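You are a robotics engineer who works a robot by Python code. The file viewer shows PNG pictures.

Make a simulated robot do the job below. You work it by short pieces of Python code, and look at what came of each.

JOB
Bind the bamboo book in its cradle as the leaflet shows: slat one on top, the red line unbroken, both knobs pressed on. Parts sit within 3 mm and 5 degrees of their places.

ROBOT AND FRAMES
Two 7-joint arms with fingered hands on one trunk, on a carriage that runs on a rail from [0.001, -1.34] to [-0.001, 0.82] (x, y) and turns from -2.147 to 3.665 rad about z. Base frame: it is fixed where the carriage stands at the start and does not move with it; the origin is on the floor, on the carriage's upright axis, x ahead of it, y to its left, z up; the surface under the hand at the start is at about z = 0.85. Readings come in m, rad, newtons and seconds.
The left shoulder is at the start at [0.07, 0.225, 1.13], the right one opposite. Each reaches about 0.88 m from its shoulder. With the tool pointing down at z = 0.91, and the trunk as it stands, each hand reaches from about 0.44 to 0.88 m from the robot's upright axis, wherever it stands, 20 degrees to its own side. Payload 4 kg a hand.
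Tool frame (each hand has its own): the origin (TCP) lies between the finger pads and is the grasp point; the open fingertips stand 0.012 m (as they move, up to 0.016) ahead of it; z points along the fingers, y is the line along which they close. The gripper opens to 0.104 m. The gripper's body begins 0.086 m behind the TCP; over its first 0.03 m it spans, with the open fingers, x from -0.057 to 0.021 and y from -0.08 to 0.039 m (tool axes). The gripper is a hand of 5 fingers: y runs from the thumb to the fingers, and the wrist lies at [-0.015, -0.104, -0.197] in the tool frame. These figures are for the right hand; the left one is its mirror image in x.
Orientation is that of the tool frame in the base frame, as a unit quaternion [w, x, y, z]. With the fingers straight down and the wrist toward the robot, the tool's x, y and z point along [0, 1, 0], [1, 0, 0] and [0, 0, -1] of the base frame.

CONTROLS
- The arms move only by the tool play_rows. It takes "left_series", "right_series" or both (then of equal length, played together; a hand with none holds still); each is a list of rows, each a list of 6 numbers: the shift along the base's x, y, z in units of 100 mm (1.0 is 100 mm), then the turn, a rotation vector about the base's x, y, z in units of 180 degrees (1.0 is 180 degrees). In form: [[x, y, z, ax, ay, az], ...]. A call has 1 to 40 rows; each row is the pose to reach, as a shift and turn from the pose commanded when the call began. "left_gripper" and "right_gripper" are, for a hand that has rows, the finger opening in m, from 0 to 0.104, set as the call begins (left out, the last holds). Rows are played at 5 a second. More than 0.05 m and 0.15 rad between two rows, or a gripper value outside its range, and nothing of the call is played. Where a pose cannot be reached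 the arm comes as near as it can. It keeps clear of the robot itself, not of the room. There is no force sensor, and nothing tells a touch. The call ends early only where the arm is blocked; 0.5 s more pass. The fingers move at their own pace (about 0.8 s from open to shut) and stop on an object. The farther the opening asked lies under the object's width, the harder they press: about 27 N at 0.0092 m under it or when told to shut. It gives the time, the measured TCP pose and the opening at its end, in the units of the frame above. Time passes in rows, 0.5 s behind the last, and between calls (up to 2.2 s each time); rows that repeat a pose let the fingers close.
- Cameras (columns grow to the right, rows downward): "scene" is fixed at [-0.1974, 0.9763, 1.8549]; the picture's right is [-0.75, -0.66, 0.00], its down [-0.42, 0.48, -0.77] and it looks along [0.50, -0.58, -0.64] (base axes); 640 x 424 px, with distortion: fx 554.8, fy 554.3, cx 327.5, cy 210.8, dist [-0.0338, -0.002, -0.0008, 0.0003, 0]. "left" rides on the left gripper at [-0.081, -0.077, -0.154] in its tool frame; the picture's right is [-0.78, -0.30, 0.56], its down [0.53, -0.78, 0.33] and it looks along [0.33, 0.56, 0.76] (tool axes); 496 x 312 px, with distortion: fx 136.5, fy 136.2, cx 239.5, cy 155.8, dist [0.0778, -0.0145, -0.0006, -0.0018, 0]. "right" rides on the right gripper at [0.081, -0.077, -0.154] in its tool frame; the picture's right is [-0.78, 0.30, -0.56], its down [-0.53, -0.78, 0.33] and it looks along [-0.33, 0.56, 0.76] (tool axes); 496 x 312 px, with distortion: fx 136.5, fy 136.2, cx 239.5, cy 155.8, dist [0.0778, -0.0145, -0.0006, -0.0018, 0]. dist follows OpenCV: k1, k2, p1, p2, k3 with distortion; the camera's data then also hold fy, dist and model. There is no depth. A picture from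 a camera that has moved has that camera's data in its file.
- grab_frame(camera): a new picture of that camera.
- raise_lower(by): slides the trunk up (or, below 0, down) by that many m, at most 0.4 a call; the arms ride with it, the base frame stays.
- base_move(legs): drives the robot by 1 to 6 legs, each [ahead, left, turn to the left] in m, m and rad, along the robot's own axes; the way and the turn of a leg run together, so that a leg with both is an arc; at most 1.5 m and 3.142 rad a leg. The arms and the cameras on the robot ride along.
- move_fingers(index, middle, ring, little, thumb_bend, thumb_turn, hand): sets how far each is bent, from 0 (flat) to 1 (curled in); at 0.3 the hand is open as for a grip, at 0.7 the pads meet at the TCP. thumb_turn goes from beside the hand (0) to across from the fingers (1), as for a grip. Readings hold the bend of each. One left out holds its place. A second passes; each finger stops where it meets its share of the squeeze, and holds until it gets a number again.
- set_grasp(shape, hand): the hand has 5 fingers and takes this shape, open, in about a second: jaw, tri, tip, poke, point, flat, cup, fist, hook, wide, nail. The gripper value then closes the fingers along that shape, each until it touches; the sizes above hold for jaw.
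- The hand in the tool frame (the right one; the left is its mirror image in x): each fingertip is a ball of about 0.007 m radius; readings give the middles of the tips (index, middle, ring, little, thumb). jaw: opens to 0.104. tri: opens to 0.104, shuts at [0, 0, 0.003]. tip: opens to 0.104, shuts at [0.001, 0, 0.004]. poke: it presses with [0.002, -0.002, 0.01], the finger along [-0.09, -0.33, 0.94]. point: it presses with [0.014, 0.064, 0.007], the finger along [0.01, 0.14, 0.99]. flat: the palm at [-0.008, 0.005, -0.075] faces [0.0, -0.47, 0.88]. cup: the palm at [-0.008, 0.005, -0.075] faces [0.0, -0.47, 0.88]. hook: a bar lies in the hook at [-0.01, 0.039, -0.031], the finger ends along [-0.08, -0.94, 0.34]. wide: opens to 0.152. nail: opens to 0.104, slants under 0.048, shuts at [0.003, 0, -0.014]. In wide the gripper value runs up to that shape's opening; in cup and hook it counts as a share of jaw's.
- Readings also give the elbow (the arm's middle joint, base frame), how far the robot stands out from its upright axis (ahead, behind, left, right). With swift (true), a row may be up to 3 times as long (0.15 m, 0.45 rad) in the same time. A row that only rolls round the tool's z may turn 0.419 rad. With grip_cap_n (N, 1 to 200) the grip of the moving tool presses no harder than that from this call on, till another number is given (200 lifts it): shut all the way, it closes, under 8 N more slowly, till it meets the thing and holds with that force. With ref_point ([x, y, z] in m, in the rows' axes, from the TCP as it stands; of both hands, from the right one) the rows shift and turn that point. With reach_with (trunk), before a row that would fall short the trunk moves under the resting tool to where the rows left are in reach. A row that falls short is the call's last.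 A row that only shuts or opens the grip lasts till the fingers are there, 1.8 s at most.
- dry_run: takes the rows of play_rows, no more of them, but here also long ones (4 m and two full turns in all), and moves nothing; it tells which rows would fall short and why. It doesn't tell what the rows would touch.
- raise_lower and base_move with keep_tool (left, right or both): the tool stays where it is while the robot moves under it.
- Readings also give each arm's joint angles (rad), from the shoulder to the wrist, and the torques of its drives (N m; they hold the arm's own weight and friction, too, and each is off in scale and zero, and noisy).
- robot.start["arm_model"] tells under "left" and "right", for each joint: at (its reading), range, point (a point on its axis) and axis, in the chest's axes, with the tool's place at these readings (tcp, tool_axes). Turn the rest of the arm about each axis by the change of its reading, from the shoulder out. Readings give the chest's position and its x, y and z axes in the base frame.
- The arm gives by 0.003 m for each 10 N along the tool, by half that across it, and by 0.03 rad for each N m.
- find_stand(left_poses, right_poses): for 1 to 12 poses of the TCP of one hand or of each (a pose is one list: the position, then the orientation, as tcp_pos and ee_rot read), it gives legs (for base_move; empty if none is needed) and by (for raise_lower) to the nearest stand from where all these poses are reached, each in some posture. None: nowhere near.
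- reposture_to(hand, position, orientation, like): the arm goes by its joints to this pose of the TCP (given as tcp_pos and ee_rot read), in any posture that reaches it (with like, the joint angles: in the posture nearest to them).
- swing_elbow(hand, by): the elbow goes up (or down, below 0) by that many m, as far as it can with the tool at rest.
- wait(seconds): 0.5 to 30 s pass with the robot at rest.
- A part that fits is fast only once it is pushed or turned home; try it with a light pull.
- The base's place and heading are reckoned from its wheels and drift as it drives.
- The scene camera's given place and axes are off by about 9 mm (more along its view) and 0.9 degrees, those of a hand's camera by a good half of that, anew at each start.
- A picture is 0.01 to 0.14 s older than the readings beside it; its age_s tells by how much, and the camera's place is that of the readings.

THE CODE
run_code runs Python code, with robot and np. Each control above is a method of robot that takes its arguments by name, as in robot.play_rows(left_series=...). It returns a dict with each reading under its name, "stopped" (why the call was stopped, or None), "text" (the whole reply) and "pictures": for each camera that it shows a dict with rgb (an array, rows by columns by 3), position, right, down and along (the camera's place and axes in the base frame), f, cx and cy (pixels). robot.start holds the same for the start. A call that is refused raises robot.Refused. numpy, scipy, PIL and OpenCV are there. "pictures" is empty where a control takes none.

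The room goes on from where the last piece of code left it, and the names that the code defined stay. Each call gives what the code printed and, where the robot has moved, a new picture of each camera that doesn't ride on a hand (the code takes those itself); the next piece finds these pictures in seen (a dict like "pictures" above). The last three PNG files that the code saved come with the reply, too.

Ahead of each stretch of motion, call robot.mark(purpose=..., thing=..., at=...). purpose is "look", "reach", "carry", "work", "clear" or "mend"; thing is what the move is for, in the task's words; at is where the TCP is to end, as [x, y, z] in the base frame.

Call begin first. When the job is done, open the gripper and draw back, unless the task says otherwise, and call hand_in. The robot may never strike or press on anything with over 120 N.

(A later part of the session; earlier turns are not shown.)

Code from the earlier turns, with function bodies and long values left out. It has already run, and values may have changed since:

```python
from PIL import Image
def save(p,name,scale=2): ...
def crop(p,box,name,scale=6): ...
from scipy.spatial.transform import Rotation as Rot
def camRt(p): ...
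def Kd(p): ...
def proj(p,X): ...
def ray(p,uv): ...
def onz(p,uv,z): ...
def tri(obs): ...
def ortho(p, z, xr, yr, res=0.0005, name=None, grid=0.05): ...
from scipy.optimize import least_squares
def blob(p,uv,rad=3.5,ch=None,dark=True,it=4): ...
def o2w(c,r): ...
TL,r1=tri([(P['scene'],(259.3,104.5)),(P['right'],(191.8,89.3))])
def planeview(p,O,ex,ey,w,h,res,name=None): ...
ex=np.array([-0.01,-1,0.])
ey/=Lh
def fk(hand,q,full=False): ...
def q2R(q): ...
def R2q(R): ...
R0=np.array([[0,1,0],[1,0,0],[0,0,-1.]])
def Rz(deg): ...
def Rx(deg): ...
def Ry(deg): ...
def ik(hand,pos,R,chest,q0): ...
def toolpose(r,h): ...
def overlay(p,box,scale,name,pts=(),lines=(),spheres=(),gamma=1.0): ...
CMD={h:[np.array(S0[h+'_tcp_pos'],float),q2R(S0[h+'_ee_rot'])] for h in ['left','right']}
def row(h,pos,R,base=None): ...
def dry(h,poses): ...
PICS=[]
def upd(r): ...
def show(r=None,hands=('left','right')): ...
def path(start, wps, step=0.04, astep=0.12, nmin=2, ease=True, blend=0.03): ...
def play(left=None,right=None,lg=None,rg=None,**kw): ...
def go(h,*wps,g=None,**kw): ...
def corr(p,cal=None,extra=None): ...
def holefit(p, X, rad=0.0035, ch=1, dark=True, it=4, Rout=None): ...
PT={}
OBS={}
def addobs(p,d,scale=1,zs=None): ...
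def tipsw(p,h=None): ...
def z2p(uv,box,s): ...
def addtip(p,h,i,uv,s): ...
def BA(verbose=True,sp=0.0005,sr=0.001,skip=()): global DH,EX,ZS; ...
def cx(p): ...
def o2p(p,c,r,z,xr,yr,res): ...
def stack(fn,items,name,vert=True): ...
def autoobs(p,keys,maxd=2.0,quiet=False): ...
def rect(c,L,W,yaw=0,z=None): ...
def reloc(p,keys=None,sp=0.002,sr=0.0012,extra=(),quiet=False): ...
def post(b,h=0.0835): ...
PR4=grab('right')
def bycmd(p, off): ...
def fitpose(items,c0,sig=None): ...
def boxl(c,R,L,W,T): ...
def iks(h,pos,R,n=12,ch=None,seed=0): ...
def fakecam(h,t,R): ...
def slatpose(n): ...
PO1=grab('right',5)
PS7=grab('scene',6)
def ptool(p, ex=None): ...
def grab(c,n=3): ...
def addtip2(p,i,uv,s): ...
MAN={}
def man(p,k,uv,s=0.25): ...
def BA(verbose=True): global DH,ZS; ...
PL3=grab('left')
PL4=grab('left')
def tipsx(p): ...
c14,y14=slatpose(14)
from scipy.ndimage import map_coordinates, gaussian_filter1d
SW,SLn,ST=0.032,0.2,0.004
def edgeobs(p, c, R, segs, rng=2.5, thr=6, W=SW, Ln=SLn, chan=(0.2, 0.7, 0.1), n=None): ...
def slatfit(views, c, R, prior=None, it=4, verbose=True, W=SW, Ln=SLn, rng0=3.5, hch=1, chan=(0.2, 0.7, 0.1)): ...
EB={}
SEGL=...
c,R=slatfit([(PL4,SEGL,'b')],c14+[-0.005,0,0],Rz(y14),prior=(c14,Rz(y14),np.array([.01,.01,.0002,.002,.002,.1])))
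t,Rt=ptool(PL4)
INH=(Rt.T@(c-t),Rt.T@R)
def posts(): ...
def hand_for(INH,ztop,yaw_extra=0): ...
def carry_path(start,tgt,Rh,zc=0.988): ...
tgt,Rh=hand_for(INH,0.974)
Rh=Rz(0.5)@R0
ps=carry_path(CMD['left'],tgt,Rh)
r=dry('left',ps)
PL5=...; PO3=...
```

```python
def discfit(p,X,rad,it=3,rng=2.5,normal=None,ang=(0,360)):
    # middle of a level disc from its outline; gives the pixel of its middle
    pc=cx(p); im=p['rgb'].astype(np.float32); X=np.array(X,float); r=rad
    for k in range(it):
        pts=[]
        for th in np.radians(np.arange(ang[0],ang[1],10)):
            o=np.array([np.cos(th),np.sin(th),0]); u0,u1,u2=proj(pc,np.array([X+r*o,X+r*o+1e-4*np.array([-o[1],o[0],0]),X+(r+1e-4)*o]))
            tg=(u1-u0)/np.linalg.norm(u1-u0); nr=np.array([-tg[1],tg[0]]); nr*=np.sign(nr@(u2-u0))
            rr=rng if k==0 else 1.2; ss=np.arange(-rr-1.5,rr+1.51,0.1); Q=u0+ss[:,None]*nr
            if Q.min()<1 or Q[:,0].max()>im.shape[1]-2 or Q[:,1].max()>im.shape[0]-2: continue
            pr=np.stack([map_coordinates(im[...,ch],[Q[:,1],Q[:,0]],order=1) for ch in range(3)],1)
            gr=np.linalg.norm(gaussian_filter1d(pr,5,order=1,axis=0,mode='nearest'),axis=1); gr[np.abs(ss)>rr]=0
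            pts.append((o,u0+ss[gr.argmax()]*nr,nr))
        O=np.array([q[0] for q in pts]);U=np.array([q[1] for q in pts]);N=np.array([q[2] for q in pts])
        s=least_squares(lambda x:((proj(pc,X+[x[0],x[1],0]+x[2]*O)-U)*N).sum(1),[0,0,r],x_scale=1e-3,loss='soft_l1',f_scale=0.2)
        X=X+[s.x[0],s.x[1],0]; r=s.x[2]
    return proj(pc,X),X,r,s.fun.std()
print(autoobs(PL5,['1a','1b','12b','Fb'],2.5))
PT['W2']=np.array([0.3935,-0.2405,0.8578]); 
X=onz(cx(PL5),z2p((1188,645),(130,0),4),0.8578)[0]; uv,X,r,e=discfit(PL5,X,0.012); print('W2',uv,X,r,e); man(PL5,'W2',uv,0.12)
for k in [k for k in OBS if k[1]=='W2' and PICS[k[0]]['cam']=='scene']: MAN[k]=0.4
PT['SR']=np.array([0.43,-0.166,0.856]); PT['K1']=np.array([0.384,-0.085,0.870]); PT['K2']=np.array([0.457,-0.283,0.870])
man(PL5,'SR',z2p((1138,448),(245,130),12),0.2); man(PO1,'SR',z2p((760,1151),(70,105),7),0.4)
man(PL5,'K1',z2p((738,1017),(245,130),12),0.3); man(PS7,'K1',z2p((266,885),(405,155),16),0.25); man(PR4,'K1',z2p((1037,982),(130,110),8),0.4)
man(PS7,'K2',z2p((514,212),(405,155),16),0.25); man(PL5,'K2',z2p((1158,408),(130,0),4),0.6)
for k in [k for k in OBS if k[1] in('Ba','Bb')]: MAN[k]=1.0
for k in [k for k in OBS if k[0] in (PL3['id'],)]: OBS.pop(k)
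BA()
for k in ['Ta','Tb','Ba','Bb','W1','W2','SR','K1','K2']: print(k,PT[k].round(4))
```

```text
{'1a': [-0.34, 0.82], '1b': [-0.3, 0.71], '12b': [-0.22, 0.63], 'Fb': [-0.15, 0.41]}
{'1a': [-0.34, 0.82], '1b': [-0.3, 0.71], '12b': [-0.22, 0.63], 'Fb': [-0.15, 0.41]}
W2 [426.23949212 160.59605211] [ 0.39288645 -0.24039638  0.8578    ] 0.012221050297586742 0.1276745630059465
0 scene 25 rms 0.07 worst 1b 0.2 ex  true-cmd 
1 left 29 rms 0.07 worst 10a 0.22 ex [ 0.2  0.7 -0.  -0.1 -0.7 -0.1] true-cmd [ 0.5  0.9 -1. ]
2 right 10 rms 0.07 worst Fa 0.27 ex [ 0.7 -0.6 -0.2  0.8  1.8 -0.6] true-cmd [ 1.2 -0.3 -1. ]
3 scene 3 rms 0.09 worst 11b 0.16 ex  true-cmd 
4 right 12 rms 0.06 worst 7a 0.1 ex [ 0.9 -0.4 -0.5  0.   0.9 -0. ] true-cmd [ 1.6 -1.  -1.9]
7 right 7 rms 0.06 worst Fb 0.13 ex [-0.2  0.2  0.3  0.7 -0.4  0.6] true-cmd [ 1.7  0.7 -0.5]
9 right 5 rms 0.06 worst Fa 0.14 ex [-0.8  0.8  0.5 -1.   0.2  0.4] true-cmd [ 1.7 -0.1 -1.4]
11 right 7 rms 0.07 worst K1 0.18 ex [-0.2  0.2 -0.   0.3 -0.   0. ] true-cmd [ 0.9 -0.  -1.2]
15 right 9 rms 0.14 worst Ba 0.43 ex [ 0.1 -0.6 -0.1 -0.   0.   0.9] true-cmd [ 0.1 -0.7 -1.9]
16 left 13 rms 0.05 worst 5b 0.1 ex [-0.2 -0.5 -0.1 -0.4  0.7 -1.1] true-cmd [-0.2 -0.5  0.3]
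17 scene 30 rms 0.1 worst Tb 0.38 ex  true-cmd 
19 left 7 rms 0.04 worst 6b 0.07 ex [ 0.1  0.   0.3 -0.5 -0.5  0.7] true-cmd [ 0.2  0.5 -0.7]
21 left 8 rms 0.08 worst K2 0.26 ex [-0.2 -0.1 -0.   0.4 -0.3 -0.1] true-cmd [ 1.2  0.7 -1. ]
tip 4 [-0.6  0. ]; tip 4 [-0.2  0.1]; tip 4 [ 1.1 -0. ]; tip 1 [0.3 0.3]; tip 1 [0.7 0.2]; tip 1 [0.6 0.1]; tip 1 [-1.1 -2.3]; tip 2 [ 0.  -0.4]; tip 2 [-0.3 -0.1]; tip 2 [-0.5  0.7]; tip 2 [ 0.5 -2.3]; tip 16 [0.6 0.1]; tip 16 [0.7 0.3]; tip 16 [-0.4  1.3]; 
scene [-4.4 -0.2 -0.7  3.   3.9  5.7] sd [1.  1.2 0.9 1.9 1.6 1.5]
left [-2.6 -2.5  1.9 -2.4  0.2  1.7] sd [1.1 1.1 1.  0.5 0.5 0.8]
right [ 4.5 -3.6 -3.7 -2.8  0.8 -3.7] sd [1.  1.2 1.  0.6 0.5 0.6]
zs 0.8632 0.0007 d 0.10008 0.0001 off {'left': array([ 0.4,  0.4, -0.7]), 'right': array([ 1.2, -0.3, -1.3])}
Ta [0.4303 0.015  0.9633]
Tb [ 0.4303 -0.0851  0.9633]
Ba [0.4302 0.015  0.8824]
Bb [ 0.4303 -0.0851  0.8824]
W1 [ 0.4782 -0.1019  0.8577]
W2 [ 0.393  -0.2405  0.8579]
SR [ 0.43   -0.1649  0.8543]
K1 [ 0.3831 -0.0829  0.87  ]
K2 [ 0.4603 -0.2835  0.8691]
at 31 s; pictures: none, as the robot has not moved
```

```python
def postobs(p,xy,z0,z1,rad=0.0025,n=25,tol=1.2):
    pc=cx(p); im=p['rgb'].astype(np.float32); out=[]
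    for z in np.linspace(z0,z1,n):
        X=np.array([xy[0],xy[1],z]); v=X-pc['position']; o=np.cross([0,0,1],v); o/=np.linalg.norm(o)
        u0,u1,ua,ub=proj(pc,np.array([X,X+[0,0,1e-3],X+rad*o,X-rad*o])); tg=(u1-u0)/np.linalg.norm(u1-u0); nr=np.array([-tg[1],tg[0]])
        hw=abs((ua-ub)@nr)/2; ss=np.arange(-hw-4,hw+4,0.1); pr=0
        for k in(-0.6,0,0.6):
            Q=u0+k*tg+ss[:,None]*nr; pr=pr+np.stack([map_coordinates(im[...,ch],[Q[:,1],Q[:,0]],order=1) for ch in range(3)],1)/3
        gr=gaussian_filter1d(pr[:,0],4,order=1,mode='nearest')
        a=np.where(np.abs(ss+hw)<tol,-gr,-1e9).argmax(); b=np.where(np.abs(ss-hw)<tol,gr,-1e9).argmax()
        out.append((z,u0+nr*(ss[a]+ss[b])/2,nr,(ss[b]-ss[a])/2/hw*rad*2,(ss[a]+ss[b])/2))
    return out
oB=postobs(PO1,PT['Tb'],0.884,0.96); oA=postobs(PO1,PT['Ta'],0.884,0.96); lB=postobs(PL5,PT['Tb'],0.885,0.918,n=12)
for nm,o in [('oB',oB),('oA',oA),('lB',lB)]: print(nm,np.round([x[4] for x in o],2),np.round([x[3]*1000 for x in o],1))
sB=postobs(PS7,PT['Tb'],0.885,0.96); sA=postobs(PS7,PT['Ta'],0.885,0.96)
for nm,o in [('sB',sB),('sA',sA)]: print(nm,np.round([x[4] for x in o],2))
EB.update({('left',k):0.2 for k in['far','near','endA','endB']})
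SEGO=[('far',-0.097,-0.03),('near',-0.097,-0.035),('endB',-0.013,0.013)]
SEGL=[('far',-0.097,-0.035),('near',-0.097,-0.025),('near',0.065,0.097),('endB',-0.013,0.013),('endA',-0.013,0.005)]
EX[PO3['id']]=EX[PO1['id']]
c,R=slatfit([(PL5,SEGL,''),(PO3,SEGO,'ab')],(0.434,-0.036,0.974),Rz(2.2),it=5)
overlay(cx(PL5),(180,130,340,235),9,'a.png',lines=boxl(c,R,0.2,0.032,0.004)[:1],pts=[c+R@[0,-0.05,0]]);
overlay(cx(PO3),(60,90,190,220),10,'b.png',lines=boxl(c,R,0.2,0.032,0.004),pts=[c+R@[0,-0.05,0],c+R@[0,0.05,0]]);
```

```text
oB [ 0.05  0.13  0.15  0.23  0.15  0.23  0.1   0.02  0.09  0.11 -0.01  0.21
  0.17  0.09  0.11  0.08  0.15  0.46  0.28  0.19  0.2   0.47  0.23  0.14
 -0.  ] [5.5 5.6 5.3 5.6 5.5 5.4 5.5 5.6 5.7 5.5 5.5 5.5 5.6 5.7 5.8 5.8 5.6 6.1
 5.8 5.6 5.6 6.  5.5 5.5 5.3]
oA [-0.05 -0.02 -0.08 -0.1  -0.07 -0.03 -0.1   0.03  0.07  0.1   0.28  0.21
  0.04  0.02  0.01 -0.01  0.07  0.05  0.03  0.   -0.02  0.11 -0.06 -0.38
  0.5 ] [5.8 5.9 6.  5.9 5.8 6.  5.9 5.7 6.  6.1 6.7 6.9 7.4 7.4 5.8 5.8 5.8 5.7
 5.7 5.6 5.6 5.6 5.5 4.8 6.3]
lB [-0.36 -0.37 -0.34 -0.35 -0.37 -0.38 -0.45 -0.51 -0.48 -0.45 -0.36 -0.38] [4.8 4.7 4.9 4.8 5.1 5.1 5.2 5.3 5.1 5.2 5.1 5.1]
sB [ 0.2   0.24  0.24  0.19  0.14  0.04 -0.01 -0.06  0.04  0.04 -0.07  0.18
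  0.58  0.63  0.58  0.48  0.43  0.33  0.27  0.17  0.02 -0.13 -0.28 -0.38
 -0.68]
sA [-0.09 -0.09 -0.14 -0.14 -0.04 -0.04  0.16  0.3   0.2   0.1   0.05  0.05
  0.1  -0.   -0.15 -0.16 -0.06  0.14  0.39  0.49  0.74  0.74  0.64  0.58
  0.58]
   left {'endA': (3, np.float64(0.7)), 'endB': (8, np.float64(0.14)), 'far': (19, np.float64(0.7)), 'near': (34, np.float64(-0.0))}
   right {'endB': (8, np.float64(-0.12)), 'far': (22, np.float64(-0.3)), 'near': (17, np.float64(-0.1))}
   right hole a [ 95.62 109.13] [0.01 0.02]
   right hole b [128.69 139.67] [-0.16  0.37]
slat [ 0.434  -0.0348  0.9739] rot deg [ 1.42 -0.47  1.73] sd [0.07 0.21 0.12] [0.09 0.64 0.06]
at 31 s; pictures: a.png, b.png
```

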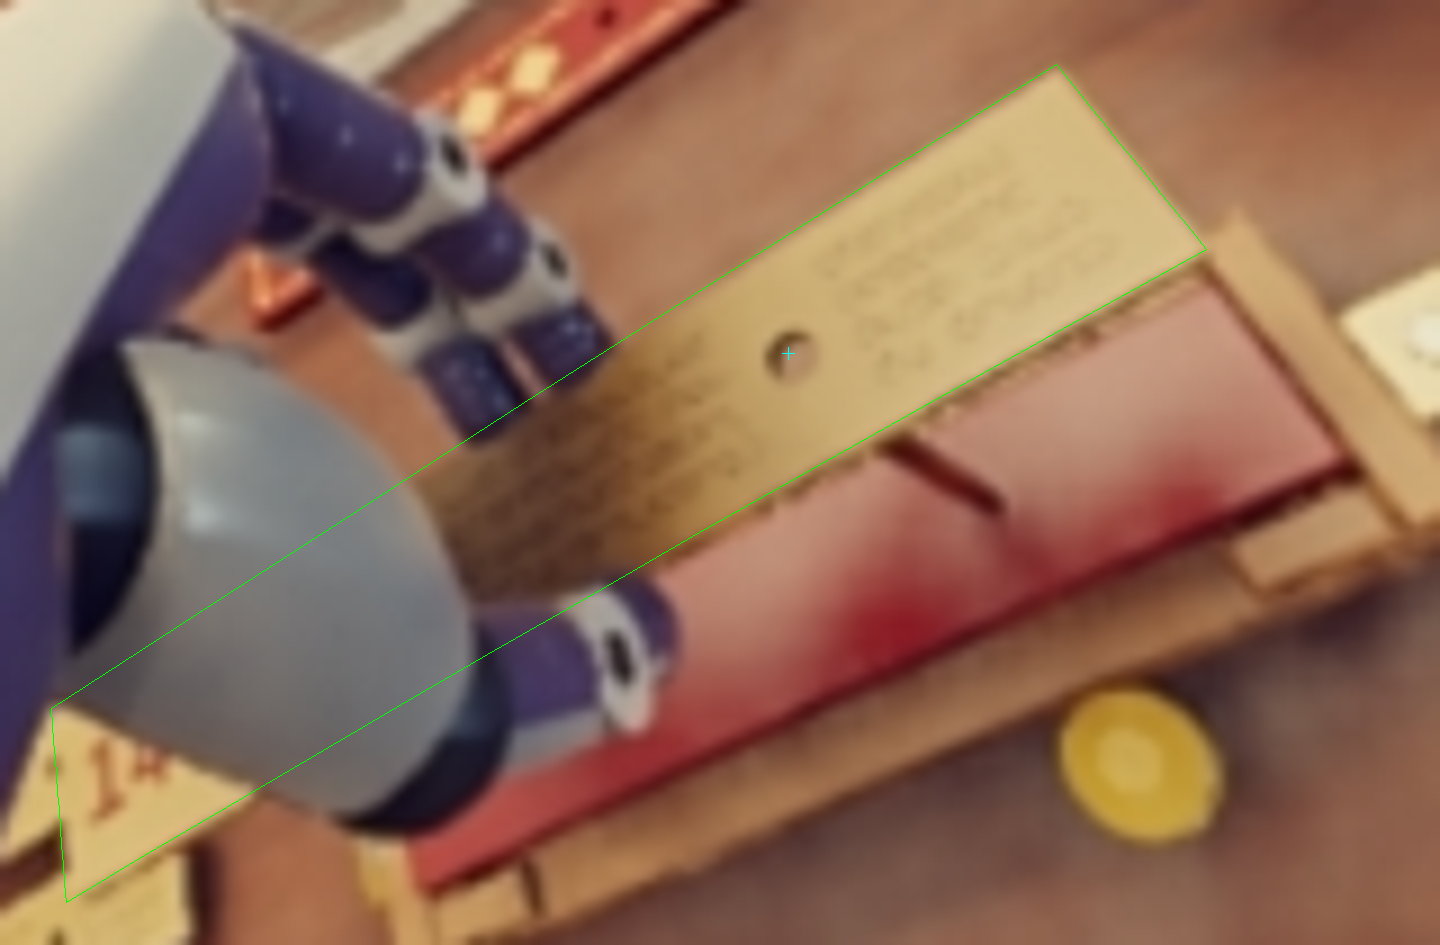

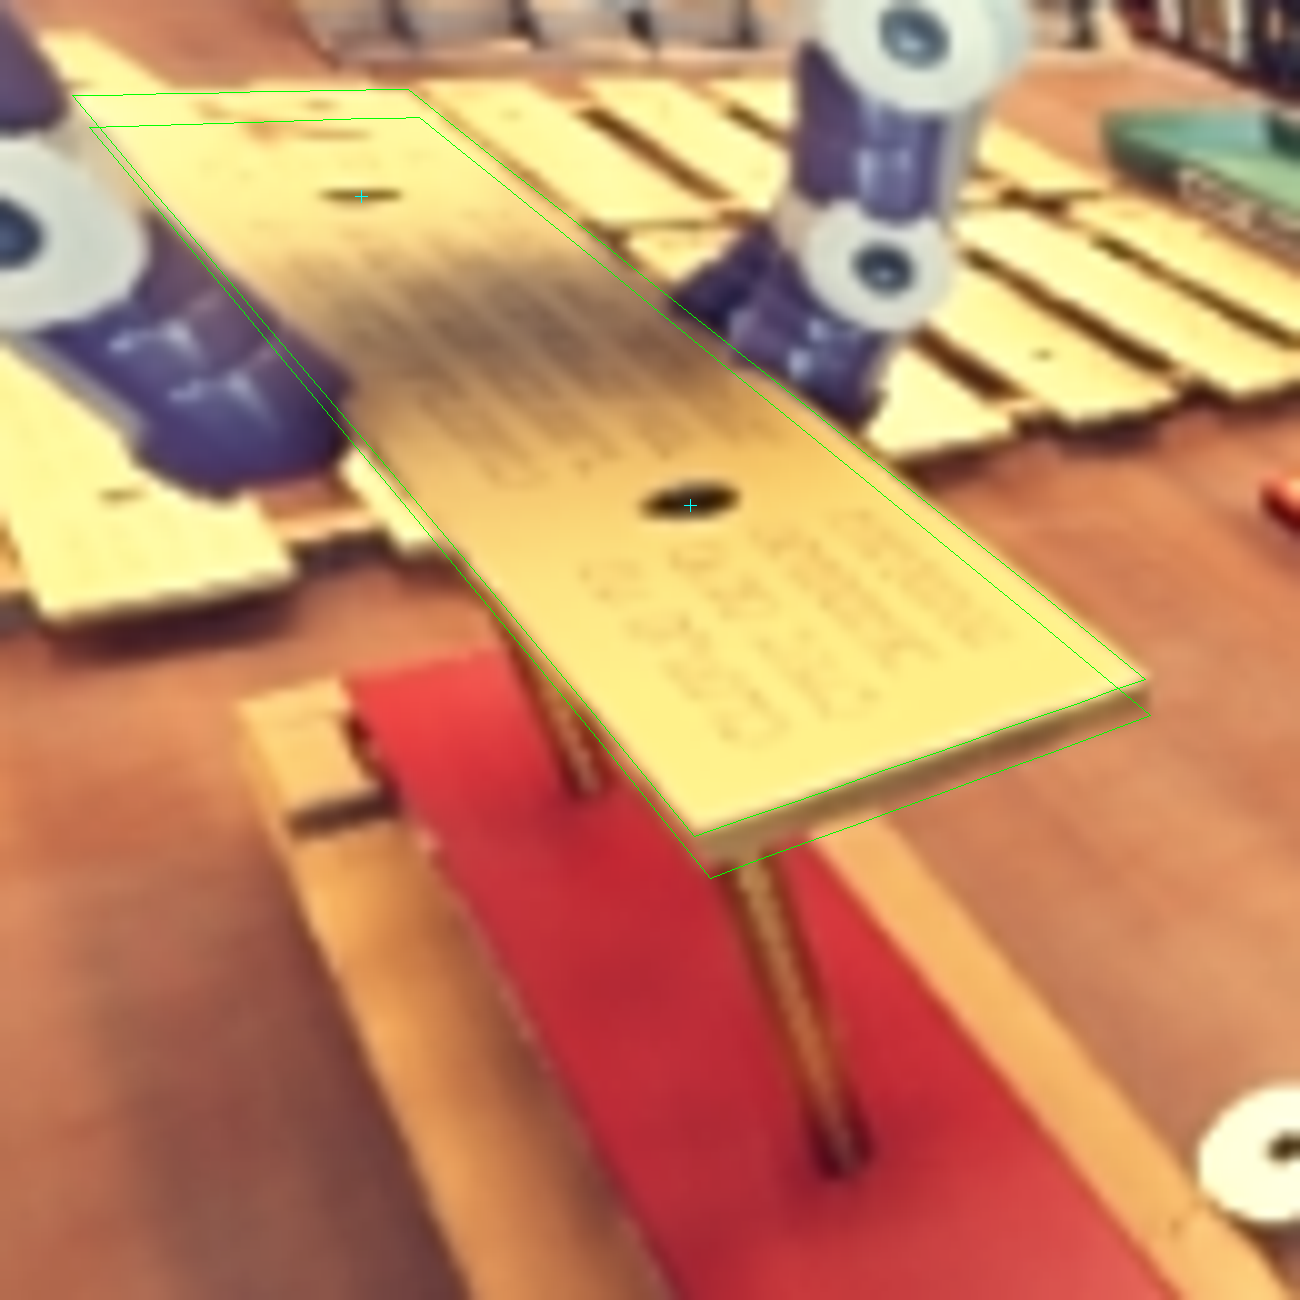

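```python
from scipy.ndimage import gaussian_filter
def holemodel(p,X,R=np.eye(3),rad=0.0033,T=0.0032,fitr=False,ret=False):
    pc=cx(p); X=np.array(X,float); uv0=proj(pc,X)
    J=np.array([proj(pc,X+R@[1e-4,0,0])-uv0,proj(pc,X+R@[0,1e-4,0])-uv0]).T/1e-4; Ji=np.linalg.inv(J); db=proj(pc,X-R@[0,0,T])-uv0
    hw=np.abs(J).sum(1)*rad*0.8+3; u0,v0=np.round(uv0).astype(int); a,b=np.ceil(hw).astype(int); S=5
    G=p['rgb'][v0-b:v0+b+1,u0-a:u0+a+1].astype(float)
    V,U=np.meshgrid(v0-b+(np.arange((2*b+1)*S)-2)/S,u0-a+(np.arange((2*a+1)*S)-2)/S,indexing='ij')
    Vp,Up=np.mgrid[-b:b+1,-a:a+1]; Dp=np.stack([Up+u0-uv0[0],Vp+v0-uv0[1]],-1); wt=(np.linalg.norm(Dp@Ji.T,axis=-1)<rad*2.3).ravel()
    def mask(c,r):
        D=np.stack([U-c[0],V-c[1]],-1)@Ji.T; d=np.linalg.norm(D,axis=-1); gn=np.linalg.norm((D/(d[...,None]+1e-9))@Ji,axis=-1)+1e-9
        return np.clip((r-d)/gn*S+0.5,0,1)
    def f(x):
        r=x[3]*1e-3 if fitr else rad; mt=mask(x[:2],r); mb=mask(x[:2]+db,r)
        B=[gaussian_filter(m,abs(x[2])*S,mode='nearest')[2::S,2::S].ravel() for m in(mt*(1-mb),mt*mb)]
        A=np.stack(B+[np.ones(Up.size),Up.ravel(),Vp.ravel()],1)[wt]; Y=G.reshape(-1,3)[wt]
        co=np.linalg.solve(A.T@A+np.diag([1e-3,1e-2,0,0,0]),A.T@Y); return (A@co-Y).ravel()
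    s=least_squares(f,np.r_[uv0,0.6,rad*1e3],diff_step=None,x_scale=[1,1,.3,.3],max_nfev=30,jac='3-point') if False else least_squares(f,np.r_[uv0,0.6,rad*1e3],jac=lambda x:np.stack([(f(x+h)-f(x-h))/0.06 for h in np.eye(4)*0.03],1),max_nfev=30)
    return (s.x,s.fun.std()) if ret else s.x[:2]
for p,X in [(PL5,c+R@[0,-0.05,0]),(PO3,c+R@[0,-0.05,0]),(PO3,c+R@[0,0.05,0]),(PL4,np.array([0.3885,0.4273,0.8636]))]:
    print(p['id'],holemodel(p,X,fitr=True,ret=True),holefit(p,X))
def track(ref,p,uv,half=7,guess=None,maxd=6):
    # where the patch round uv in ref lies in p
    a=ref['rgb'].astype(np.float32)@np.array([.3,.4,.3],np.float32); b=p['rgb'].astype(np.float32)@np.array([.3,.4,.3],np.float32)
    a=gaussian_filter(a,0.6); b=gaussian_filter(b,0.6); g=np.array(uv if guess is None else guess,float)
    V,U=np.mgrid[-half:half+1,-half:half+1]; w=np.exp(-0.5*(U**2+V**2)/(half*0.6)**2).ravel()
    T=map_coordinates(a,[V+uv[1],U+uv[0]],order=3,mode='nearest').ravel()
    from scipy.ndimage import spline_filter
    bs=spline_filter(b,3,mode='nearest')
    def f(x):
        I=map_coordinates(bs,[V+x[1],U+x[0]],order=3,mode='nearest',prefilter=False).ravel()
        A=np.stack([I,np.ones_like(I),U.ravel(),V.ravel()],1)*w[:,None]; co=np.linalg.lstsq(A,T*w,rcond=None)[0]; return A@co-T*w
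    best=min([g+np.array([i,j]) for i in(-2,0,2) for j in(-2,0,2)],key=lambda x:(f(x)**2).sum())
    s=least_squares(f,best,diff_step=1e-4); q=np.sqrt((s.fun**2).sum()/(((T-np.average(T,weights=w**2))*w)**2).sum())
    return s.x,q
for uv in [(188.5,204.5),(221,279),(203,143.5),(237,158.5),(270,95),(195,110)]: print(uv,*track(PO1,PO3,np.array(uv)))
```

```text
21 (array([267.6985975 , 169.2369137 ,   0.50799691,   3.7138589 ]), np.float64(2.490351020300787)) [266.59038417 168.6149647 ]
22 (array([128.62057374, 139.7085134 ,   0.54045286,   3.49486082]), np.float64(7.467754386766358)) [128.69212893 139.67400063]
22 (array([ 95.5751821 , 109.18758965,   0.22235038,   3.31497106]), np.float64(4.660210392022986)) [ 95.61796857 109.12796587]
19 (array([268.03245466, 170.9072192 ,   0.68453104,   3.18986513]), np.float64(3.7438089799553564)) [268.02358264 170.95456734]
(188.5, 204.5) [188.37435626 204.64570299] 0.06109217430763077
(221, 279) [220.7748085  279.38107938] 0.10513517334440556
(203, 143.5) [202.91427885 143.51732855] 0.16714501930099096
(237, 158.5) [237.03058677 158.55725856] 0.07954522354828743
(270, 95) [269.76034111  94.90706905] 0.04896459510544513
(195, 110) [195.02894122 110.07190111] 0.05702579606055342
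at 31 s; pictures: none, as the robot has not moved
```

```python
def mkfeat(ref,l):
    out=[]
    for u,v,z,half in l:
        c0,d=ray(cx(ref),(u,v)); d=d[0]
        if z=='leaf': n=np.cross(ex,ey); X=c0+d*((TL-c0)@n)/(d@n)
        else: X=c0+d*(z-c0[2])/d[2]
        out.append((np.array([u,v],float),X,half))
    return out
def relocT(p,ref,feats,qmax=0.3,sp=0.002,sr=0.002,verbose=True,init=None):
    EX[p['id']]=np.zeros(6) if init is None else init.copy()
    for rep in range(2):
        X=[];U=[];qs=[]
        for uv,Xw,half in feats:
            g=proj(cx(p),Xw)
            if not(half+2<g[0]<494-half and half+2<g[1]<310-half): qs.append(9); continue
            u,q=track(ref,p,uv,half,g); qs.append(round(q,2))
            if q<qmax and np.linalg.norm(u-g)<4: X.append(Xw);U.append(u)
        X=np.array(X);U=np.array(U)
        f=lambda e: np.r_[(proj(corr(p,None,e),X)-U).ravel()/0.08,e[:3]/sr,e[3:]/sp]
        s=least_squares(f,EX[p['id']],x_scale=0.001,loss='soft_l1',f_scale=1.0); EX[p['id']]=s.x
        if len(X)>=len(feats)-1: break
    if verbose: print('reloc',p['cam'],p['id'],np.round(s.x*1000,1),'n',len(X),'/',len(feats),'med err',np.median(np.abs(s.fun[:-6]*0.08)).round(2),'max',np.abs(s.fun[:-6]*0.08).max().round(2))
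    return qs
FO=mkfeat(PO1,[(188.5,204.5,0.8577,9),(178,269,0.8543,8),(237,158.5,0.859,7),(203,143.5,0.859,6),(195,110,0.87,7),(270,100,'leaf',8),(225,133,'leaf',8),(247,69,'leaf',8),(196,231,0.8745,6),(131,270,0.8745,6),(80,243,0.87,7),(132,241,0.8745,6),(18,236,0.8525,7),(88,171,0.8745,5)])
FL=mkfeat(PL5,[(339.3,166.8,0.8543,8),(426.2,160.6,0.8579,12),(306,214,0.87,9),(405,107,0.865,9),(342,187,0.8745,6),(256,124,0.859,6),(228,107,'leaf',8),(262,94,'leaf',8),(245,40,'leaf',8),(178,43,'leaf',8),(188,256,0.8632,6),(201,246,0.8632,5),(225,235,0.8745,5),(161,271,0.8632,6),(322,118,0.915,6)][:-1])
print(relocT(PO3,PO1,FO,init=EX[PO1['id']]))
overlay(cx(PO1),(0,40,300,300),4,'a.png',pts=[f[1] for f in FO]); overlay(cx(PL5),(130,20,460,300),4,'b.png',pts=[f[1] for f in FL]);
def slatfit(views,c,R,prior=None,it=4,verbose=True,W=SW,Ln=SLn,rng0=3.5,chan=(0.2,0.7,0.1),T=0.0032):
    c=np.array(c,float); c0,Rp,sg=prior or (c.copy(),R.copy(),np.array([.01,.01,.01,.1,.1,.1]))
    for k in range(it):
        E=[];Hs=[]
        for p,segs,holes in views:
            eo=edgeobs(p,c,R,segs,rng=[rng0,2.0,1.3,1.2,1.2,1.2][k],W=W,Ln=Ln,chan=chan)
            if eo: E.append((p,cx(p),np.array([e[1] for e in eo]),np.array([e[2] for e in eo]),np.array([e[3] for e in eo]),[e[0] for e in eo]))
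            for hname in holes:
                X=np.array([0,0.05 if hname=='a' else -0.05,0]); Xw=R@X+c
                if p['cam']=='left': uv=holemodel(p,Xw,R,rad=0.0035,T=T) if k>=2 else None
                else: uv=holefit(p,Xw)
                if uv is not None and np.linalg.norm(uv-proj(cx(p),Xw))<rng0+1: Hs.append((p,cx(p),X,uv,hname))
        def f(x,rep=False):
            Rr=Rot.from_rotvec(x[3:]).as_matrix()@R; cc=c+x[:3]; o=[]
            for p,pc,X,U,N,kd in E:
                e=((proj(pc,X@Rr.T+cc)-U)*N).sum(1); b=np.array([EB.get((p['cam'],q),0) for q in kd]); e=e+b; o.append(e/0.8)
                if rep: print('  ',p['cam'],{q:(sum(z==q for z in kd),float(np.round(np.median([v for v,z in zip(e,kd) if z==q]),2))) for q in sorted(set(kd))})
            for p,pc,X,uv,hn in Hs:
                e=proj(pc,Rr@X+cc)-uv; o.append(e/0.1)
                if rep: print('  ',p['cam'],'hole',hn,uv.round(2),e.round(2))
            o.append((cc-c0)/sg[:3]); o.append(Rot.from_matrix(Rr@Rp.T).as_rotvec()/sg[3:])
            return np.concatenate(o)
        s=least_squares(f,np.zeros(6),x_scale=0.001,loss='soft_l1',f_scale=1.0)
        if verbose and k==it-1: f(s.x,True)
        c=c+s.x[:3]; R=Rot.from_rotvec(s.x[3:]).as_matrix()@R
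    sd=np.sqrt(np.diag(np.linalg.inv(s.jac.T@s.jac)))
    if verbose: print('slat',c.round(4),'rot deg',np.degrees(Rot.from_matrix(R).as_rotvec()).round(2),'sd',(sd[:3]*1000).round(2),np.degrees(sd[3:]).round(2))
    return c,R
EB.update({('left',k):0.0 for k in['far','near','endA','endB']}); EB.update({('right',k):0.2 for k in['far','near','endA','endB']})
c,R=slatfit([(PL5,SEGL,'b'),(PO3,SEGO,'ab')],c,R,it=4)
def postfit(ol,xy0):
    def f(x): return np.concatenate([[(proj(cx(p),np.array([x[0],x[1],z]))-uv)@nr for z,uv,nr,_,_ in o] for p,o in ol])
    s=least_squares(f,xy0,x_scale=1e-3,loss='soft_l1',f_scale=0.1); return s.x
pB=postfit([(PO1,oB),(PL5,lB)],PT['Tb'][:2]); print('post B',pB.round(5))
s=least_squares(lambda x:[(proj(cx(PO1),np.array([x[0],pB[1]+0.1,z]))-uv)@nr for z,uv,nr,_,_ in oA],[0.43],x_scale=1e-3,loss='soft_l1',f_scale=0.1); pA=np.array([s.x[0],pB[1]+0.1]); print('post A',pA.round(5))
print('holes',(c+R@[0,0.05,0]).round(4),(c+R@[0,-0.05,0]).round(4))
```

```text
reloc right 22 [ 0.6  0.3 -0.3  0.3 -0.2  0.8] n 14 / 14 med err 0.06 max 0.7
[np.float64(0.07), np.float64(0.29), np.float64(0.08), np.float64(0.17), np.float64(0.06), np.float64(0.02), np.float64(0.03), np.float64(0.02), np.float64(0.17), np.float64(0.18), np.float64(0.08), np.float64(0.23), np.float64(0.19), np.float64(0.23)]
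   left {'endA': (3, 0.58), 'endB': (8, 0.13), 'far': (19, 0.61), 'near': (34, -0.26)}
   right {'endB': (8, 0.15), 'far': (22, -0.19), 'near': (17, 0.3)}
   left hole b [267.6  169.17] [-0.42 -0.58]
   right hole a [ 95.62 109.13] [-0.03  0.07]
   right hole b [128.69 139.67] [-0.25  0.44]
slat [ 0.434  -0.0351  0.9741] rot deg [ 1.4  -0.31  1.75] sd [0.08 0.27 0.16] [0.13 0.81 0.07]
post B [ 0.43058 -0.08417]
post A [0.43034 0.01583]
holes [0.4325 0.0149 0.9754] [ 0.4355 -0.085   0.9729]
at 31 s; pictures: a.png, b.png
```

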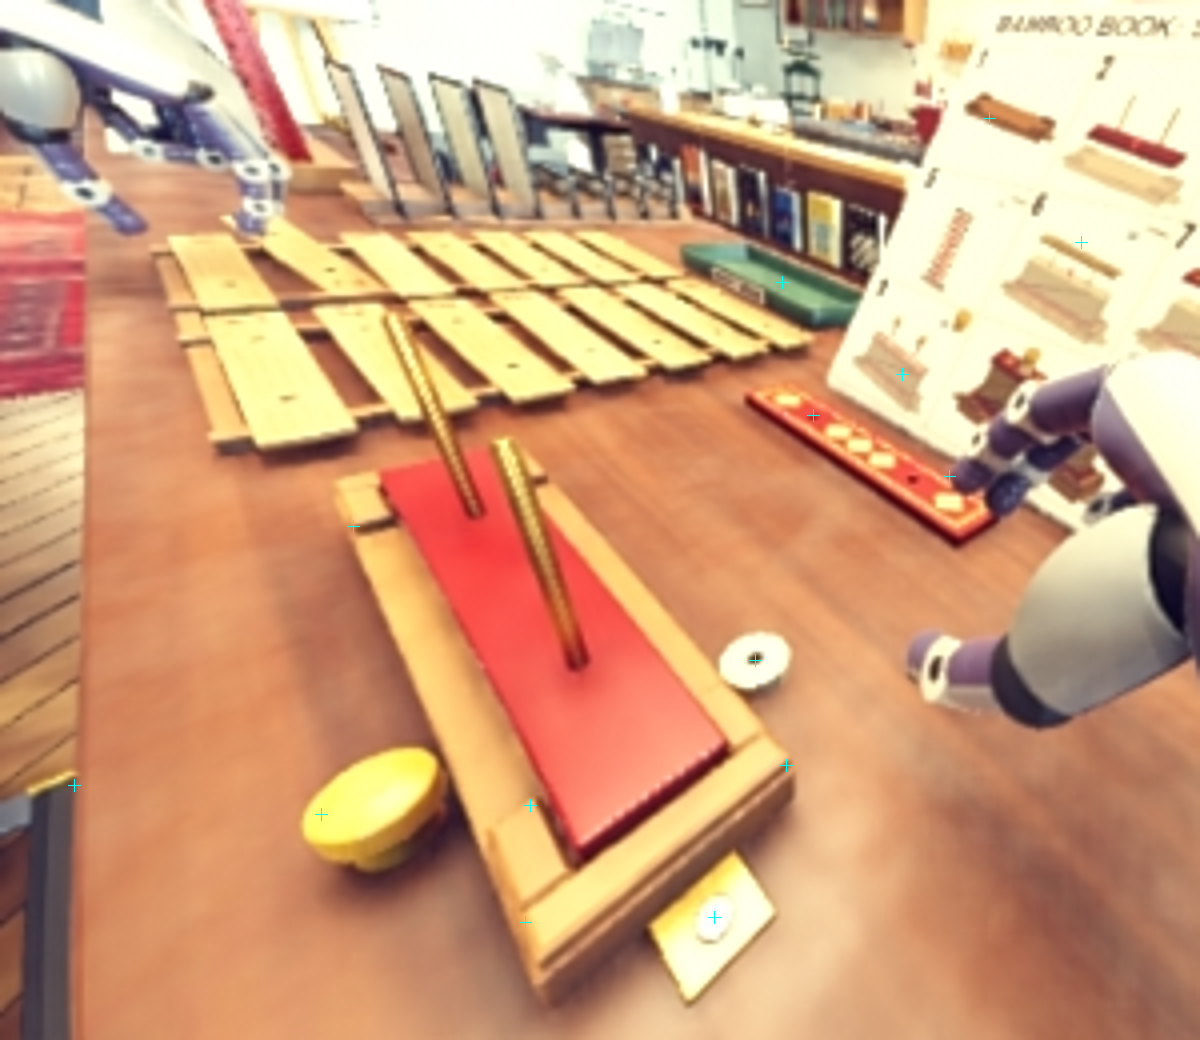

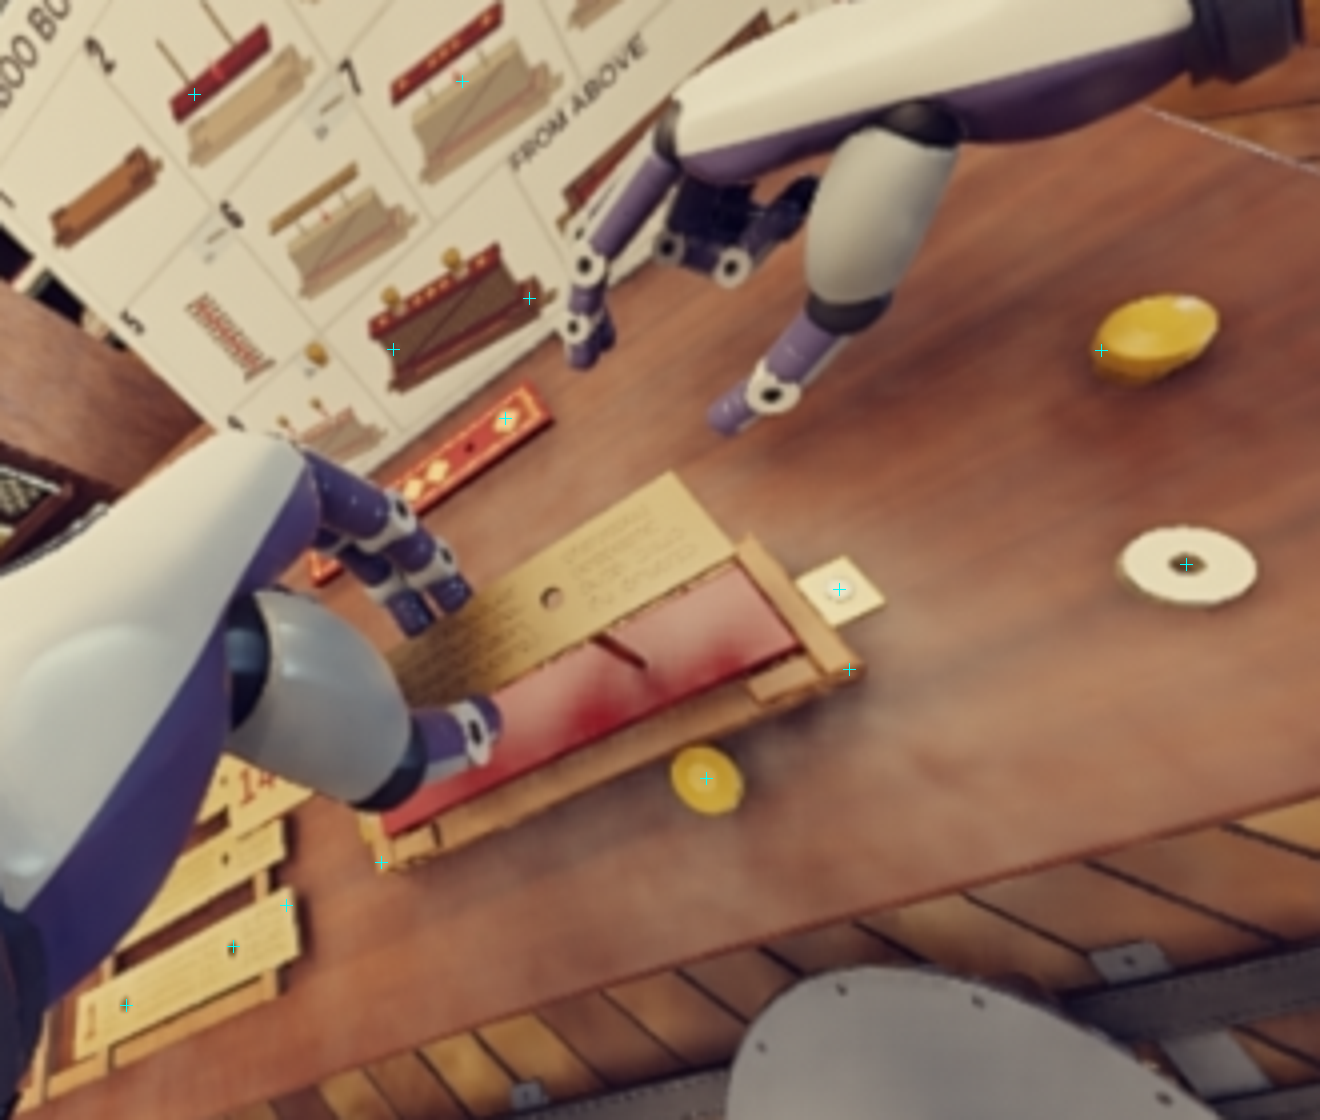

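```python
def bearing2(obs):
    A=[];b=[]
    for p,uv in obs:
        c0,d=ray(cx(p),uv); d=d[0]; n=np.array([-d[1],d[0]]); n/=np.linalg.norm(n); A.append(n); b.append(n@c0[:2])
    xy=np.linalg.lstsq(np.array(A),np.array(b),rcond=None)[0]; zs=[]
    for p,uv in obs:
        c0,d=ray(cx(p),uv); d=d[0]; zs.append(c0[2]+d[2]*np.linalg.norm(xy-c0[:2])/np.linalg.norm(d[:2]))
    return xy,zs
def holesxy(pl,po,c,R):
    Xb=c+R@[0,-0.05,0]; Xa=c+R@[0,0.05,0]
    ul=holemodel(pl,Xb,R,rad=0.0035); ub=holefit(po,Xb); ua=holefit(po,Xa)
    B,zs=bearing2([(pl,ul),(po,ub)]); B=np.r_[B,zs[1]]
    c0,d=ray(cx(po),ua); d=d[0]; w=B-c0; t=w@d+np.sqrt((w@d)**2-w@w+0.1**2); A=c0+d*t
    return A,B,zs
A_,B_,zs=holesxy(PL5,PO3,c,R); print(A_.round(5),B_.round(5),np.round(zs,4)); print('dA',((A_[:2]-pA)*1000).round(2),'dB',((B_[:2]-pB)*1000).round(2))
for p,uv in [(PO1,OBS[(PO1['id'],'Tb')]),(PO1,OBS[(PO1['id'],'Ta')])]:
    c0,d=ray(cx(p),uv); d=d[0]; xy=pB if uv is OBS[(PO1['id'],'Tb')] else pA; print('tip z by observer',c0[2]+d[2]*np.linalg.norm(xy-c0[:2])/np.linalg.norm(d[:2]))
```

```text
[0.4326  0.01546 0.97529] [ 0.43593 -0.08446  0.97305] [0.97  0.973]
dA [ 2.26 -0.36] dB [ 5.35 -0.28]
tip z by observer 0.9626883752882928
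tip z by observer 0.9632678574697358
at 31 s; pictures: none, as the robot has not moved
```

```python
ZT=0.963
def correction(A,B,ztop,h='left',pitch=True,flip=False):
    m=(A+B)/2; d=(A-B)/np.linalg.norm(A-B); w=np.r_[pA-pB,0]; w/=np.linalg.norm(w)
    if not pitch: w=np.r_[w[:2]*np.linalg.norm(d[:2]),d[2]]
    ax=np.cross(d,w); dR=Rot.from_rotvec(ax/np.linalg.norm(ax)*np.arcsin(np.linalg.norm(ax))).as_matrix()
    goal=np.r_[(pA+pB)/2,ztop]
    return goal+dR@(CMD[h][0]-m),dR@CMD[h][1]
tg=correction(A_,B_,ZT+0.0032+0.0025); print(tg[0]-CMD['left'][0])
r=go('left',tg,nmin=3); show(hands=['left'])
def measure(c0,R0_,verbose=False,name=None):
    pl=grab('left',3); po=grab('right',3)
    relocT(pl,PL5,FL); relocT(po,PO1,FO,init=EX[PO1['id']])
    c,R=slatfit([(pl,SEGL,''),(po,SEGO,'ab')],c0,R0_,it=3,verbose=verbose)
    A,B,zs=holesxy(pl,po,c,R)
    print('dA',((A[:2]-pA)*1000).round(2),'dB',((B[:2]-pB)*1000).round(2),'zA',A[2].round(4),'zB',np.round(zs,4),'roll',np.degrees(Rot.from_matrix(R).as_rotvec()[1]).round(1))
    if name:
        PL_=[np.array([[*q,0.88],[*q,ZT]]) for q in(pA,pB)]
        a=overlay(cx(pl),(220,130,330,225),7,None,lines=boxl(c,R,0.2,0.032,0.004)[:1]+PL_[1:],pts=[np.r_[B[:2],zs[0]]])
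        b=overlay(cx(po),(60,90,190,220),5,None,lines=boxl(c,R,0.2,0.032,0.0032)[:1]+PL_,pts=[A,B])
        I=Image.new('RGB',(a.width+b.width,max(a.height,b.height))); I.paste(a,(0,0)); I.paste(b,(a.width,0)); I.save(name)
    return A,B,c,R,pl,po
A_,B_,c,R,pl,po=measure(np.r_[(pA+pB)/2,ZT+0.0057],Rz(0.14),True,'a.png')
```

```text
[-0.00414498  0.00029548 -0.00522052]
left tcp [ 0.4337 -0.0431  0.9698] err mm [ 1.2  2.2 -0.9] rot err deg [-0.01  0.16 -0.03] w 0.0241
   tips [[-0.0087, 0.0163, 0.0042], [0.0071, 0.0176, 0.0038], [0.0253, -0.0051, -0.0658], [0.0381, -0.0057, -0.0706], [0.0004, -0.0244, 0.0039]] bend [0.62, 0.62, 1.0, 1.0, 0.57, 1.0]
   q [0.372, 0.03, -0.927, 2.018, -0.185, -1.798, 0.86] tau [9.14, -5.15, 2.57, 5.74, -0.51, 0.5, 0.01] elbow [0.204, 0.2196, 0.9987]
t 32.3 chest [0.0009, 0.0, 1.3108]
reloc left 24 [1.3 1.6 3.  1.5 1.2 1.1] n 14 / 14 med err 0.04 max 0.41
reloc right 25 [-0.1  0.2 -0.5  0.2  0.   0.8] n 14 / 14 med err 0.03 max 0.15
   left {'endA': (3, 0.5), 'endB': (8, -0.1), 'far': (18, 0.4), 'near': (34, -0.2)}
   right {'endB': (8, -0.1), 'far': (22, -0.1), 'near': (20, -0.09)}
   right hole a [ 98.   115.71] [-0.03  0.04]
   right hole b [119.66 145.59] [-0.07  0.23]
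slat [ 0.4301 -0.0331  0.9671] rot deg [-0.78  0.44 -2.23] sd [0.07 0.26 0.14] [0.1  0.88 0.06]
dA [1.68 0.56] dB [-2.4   0.65] zA 0.9666 zB [0.9667 0.9683] roll 0.4
at 32 s; pictures: scene, a.png
```

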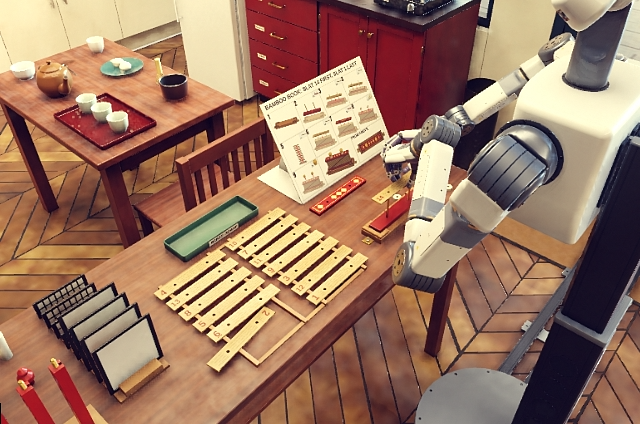

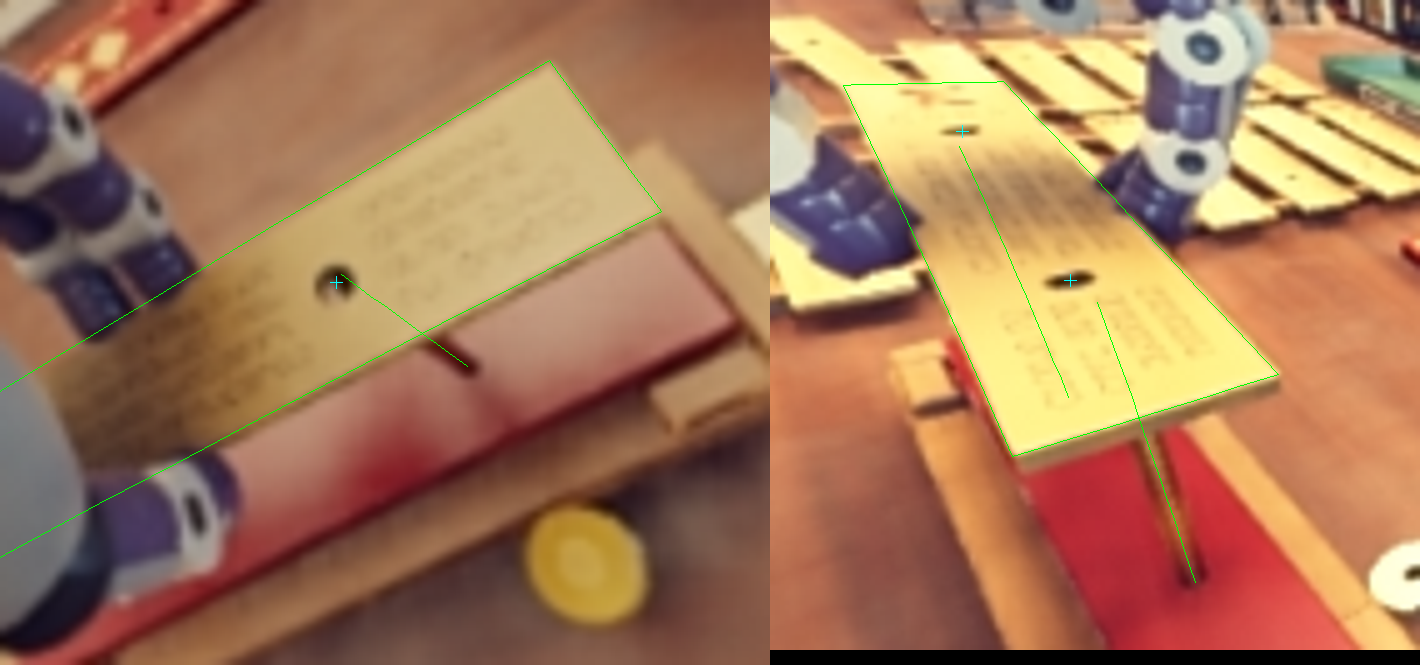

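```python
r=upd(robot.wait(seconds=0.8)); show(hands=['left'])
A_,B_,c,R,pl,po=measure(c,R,False,'a.png')
```

```text
left tcp [ 0.4335 -0.0436  0.9695] err mm [ 1.   1.7 -1.2] rot err deg [-0.01  0.16 -0.03] w 0.024
   tips [[-0.0087, 0.0163, 0.0042], [0.0081, 0.0162, 0.0034], [0.0253, -0.0051, -0.0658], [0.0381, -0.0057, -0.0706], [-0.0004, -0.0255, 0.0029]] bend [0.62, 0.63, 1.0, 1.0, 0.56, 1.0]
   q [0.37, 0.03, -0.929, 2.016, -0.187, -1.798, 0.862] tau [9.19, -5.25, 2.58, 5.67, -0.37, 0.43, 0.0] elbow [0.2048, 0.2182, 0.9961]
t 33.1 chest [0.0011, 0.0, 1.3108]
reloc left 26 [1.9 1.4 2.5 1.3 0.9 1. ] n 14 / 14 med err 0.05 max 0.42
reloc right 27 [-0.2  0.1 -0.6  0.2  0.1  0.7] n 14 / 14 med err 0.03 max 0.18
dA [-0.49  0.11] dB [-1.62  0.17] zA 0.9652 zB [0.9669 0.9688] roll 0.2
at 33 s; pictures: scene, a.png
```

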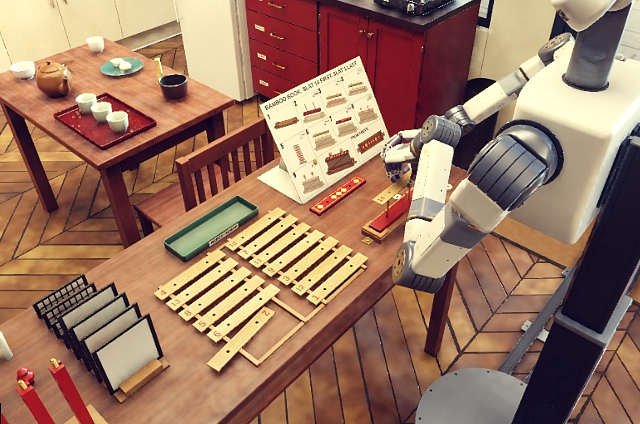

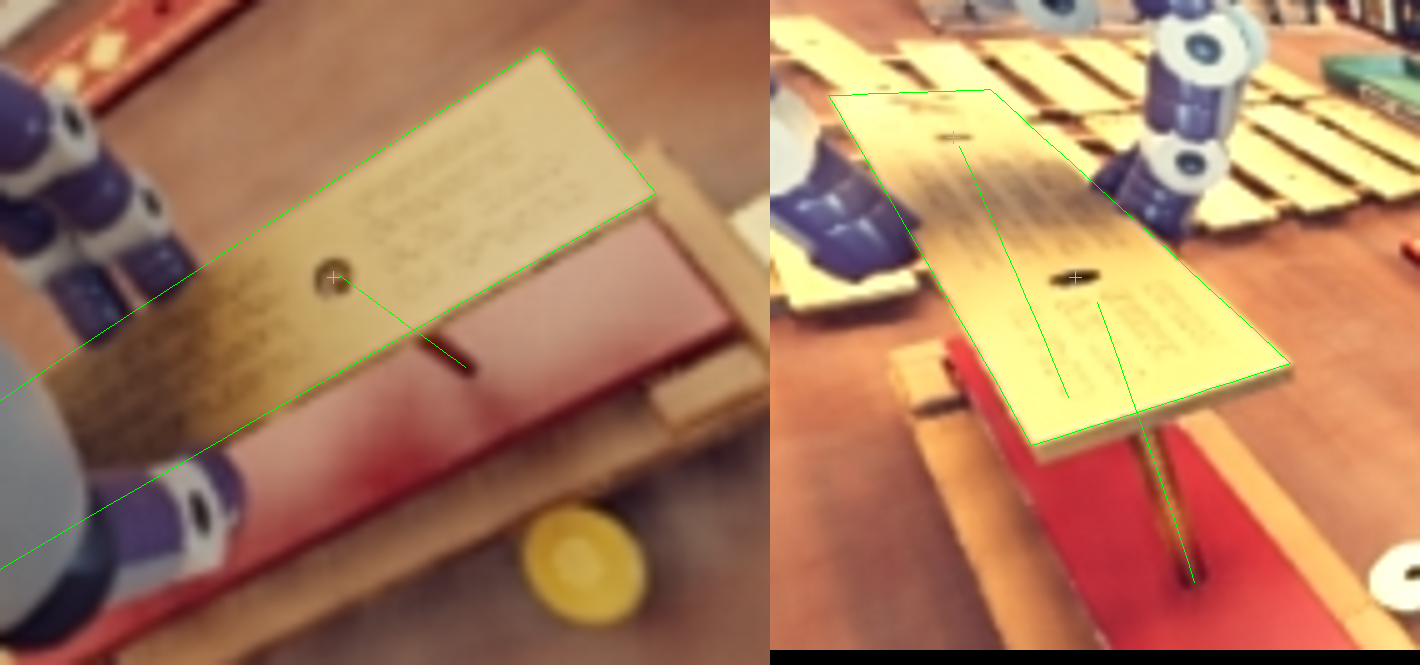

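```python
tg=correction(A_,B_,(A_[2]+B_[2])/2-0.0015,pitch=False); tg2=(tg[0]-[0,0,0.0045],tg[1]); print(tg2[0]-CMD['left'][0])
r=play(left=[tg,((tg[0]+tg2[0])/2,tg[1]),tg2]); show(hands=['left'])
A_,B_,c,R,pl,po=measure(c+[0.001,0,-0.006],Rz(0.6)@R,False,'a.png')
```

```text
[ 0.00118517 -0.00010424 -0.00600131]
left tcp [ 0.4347 -0.0443  0.9642] err mm [ 1.   1.1 -0.5] rot err deg [0.07 0.06 0.05] w 0.024
   tips [[-0.0087, 0.0163, 0.0042], [0.0081, 0.0162, 0.0034], [0.0253, -0.0051, -0.0658], [0.0381, -0.0057, -0.0706], [0.0, -0.0255, 0.003]] bend [0.63, 0.63, 1.0, 1.0, 0.56, 1.0]
   q [0.363, 0.03, -0.93, 2.004, -0.197, -1.785, 0.874] tau [8.71, -4.64, 2.41, 6.0, -0.45, 0.41, 0.06] elbow [0.2018, 0.2217, 0.9955]
t 33.9 chest [0.001, 0.0, 1.3108]
reloc left 28 [-0.2 -0.8 -0.5  0.7 -0.1  0.6] n 14 / 14 med err 0.06 max 0.37
reloc right 29 [ 0.1  0.  -0.4  0.1  0.   0.7] n 14 / 14 med err 0.04 max 0.3
dA [-0.36 -0.11] dB [ 0.41 -0.08] zA 0.9611 zB [0.9613 0.9637] roll 0.4
at 34 s; pictures: scene, a.png
```

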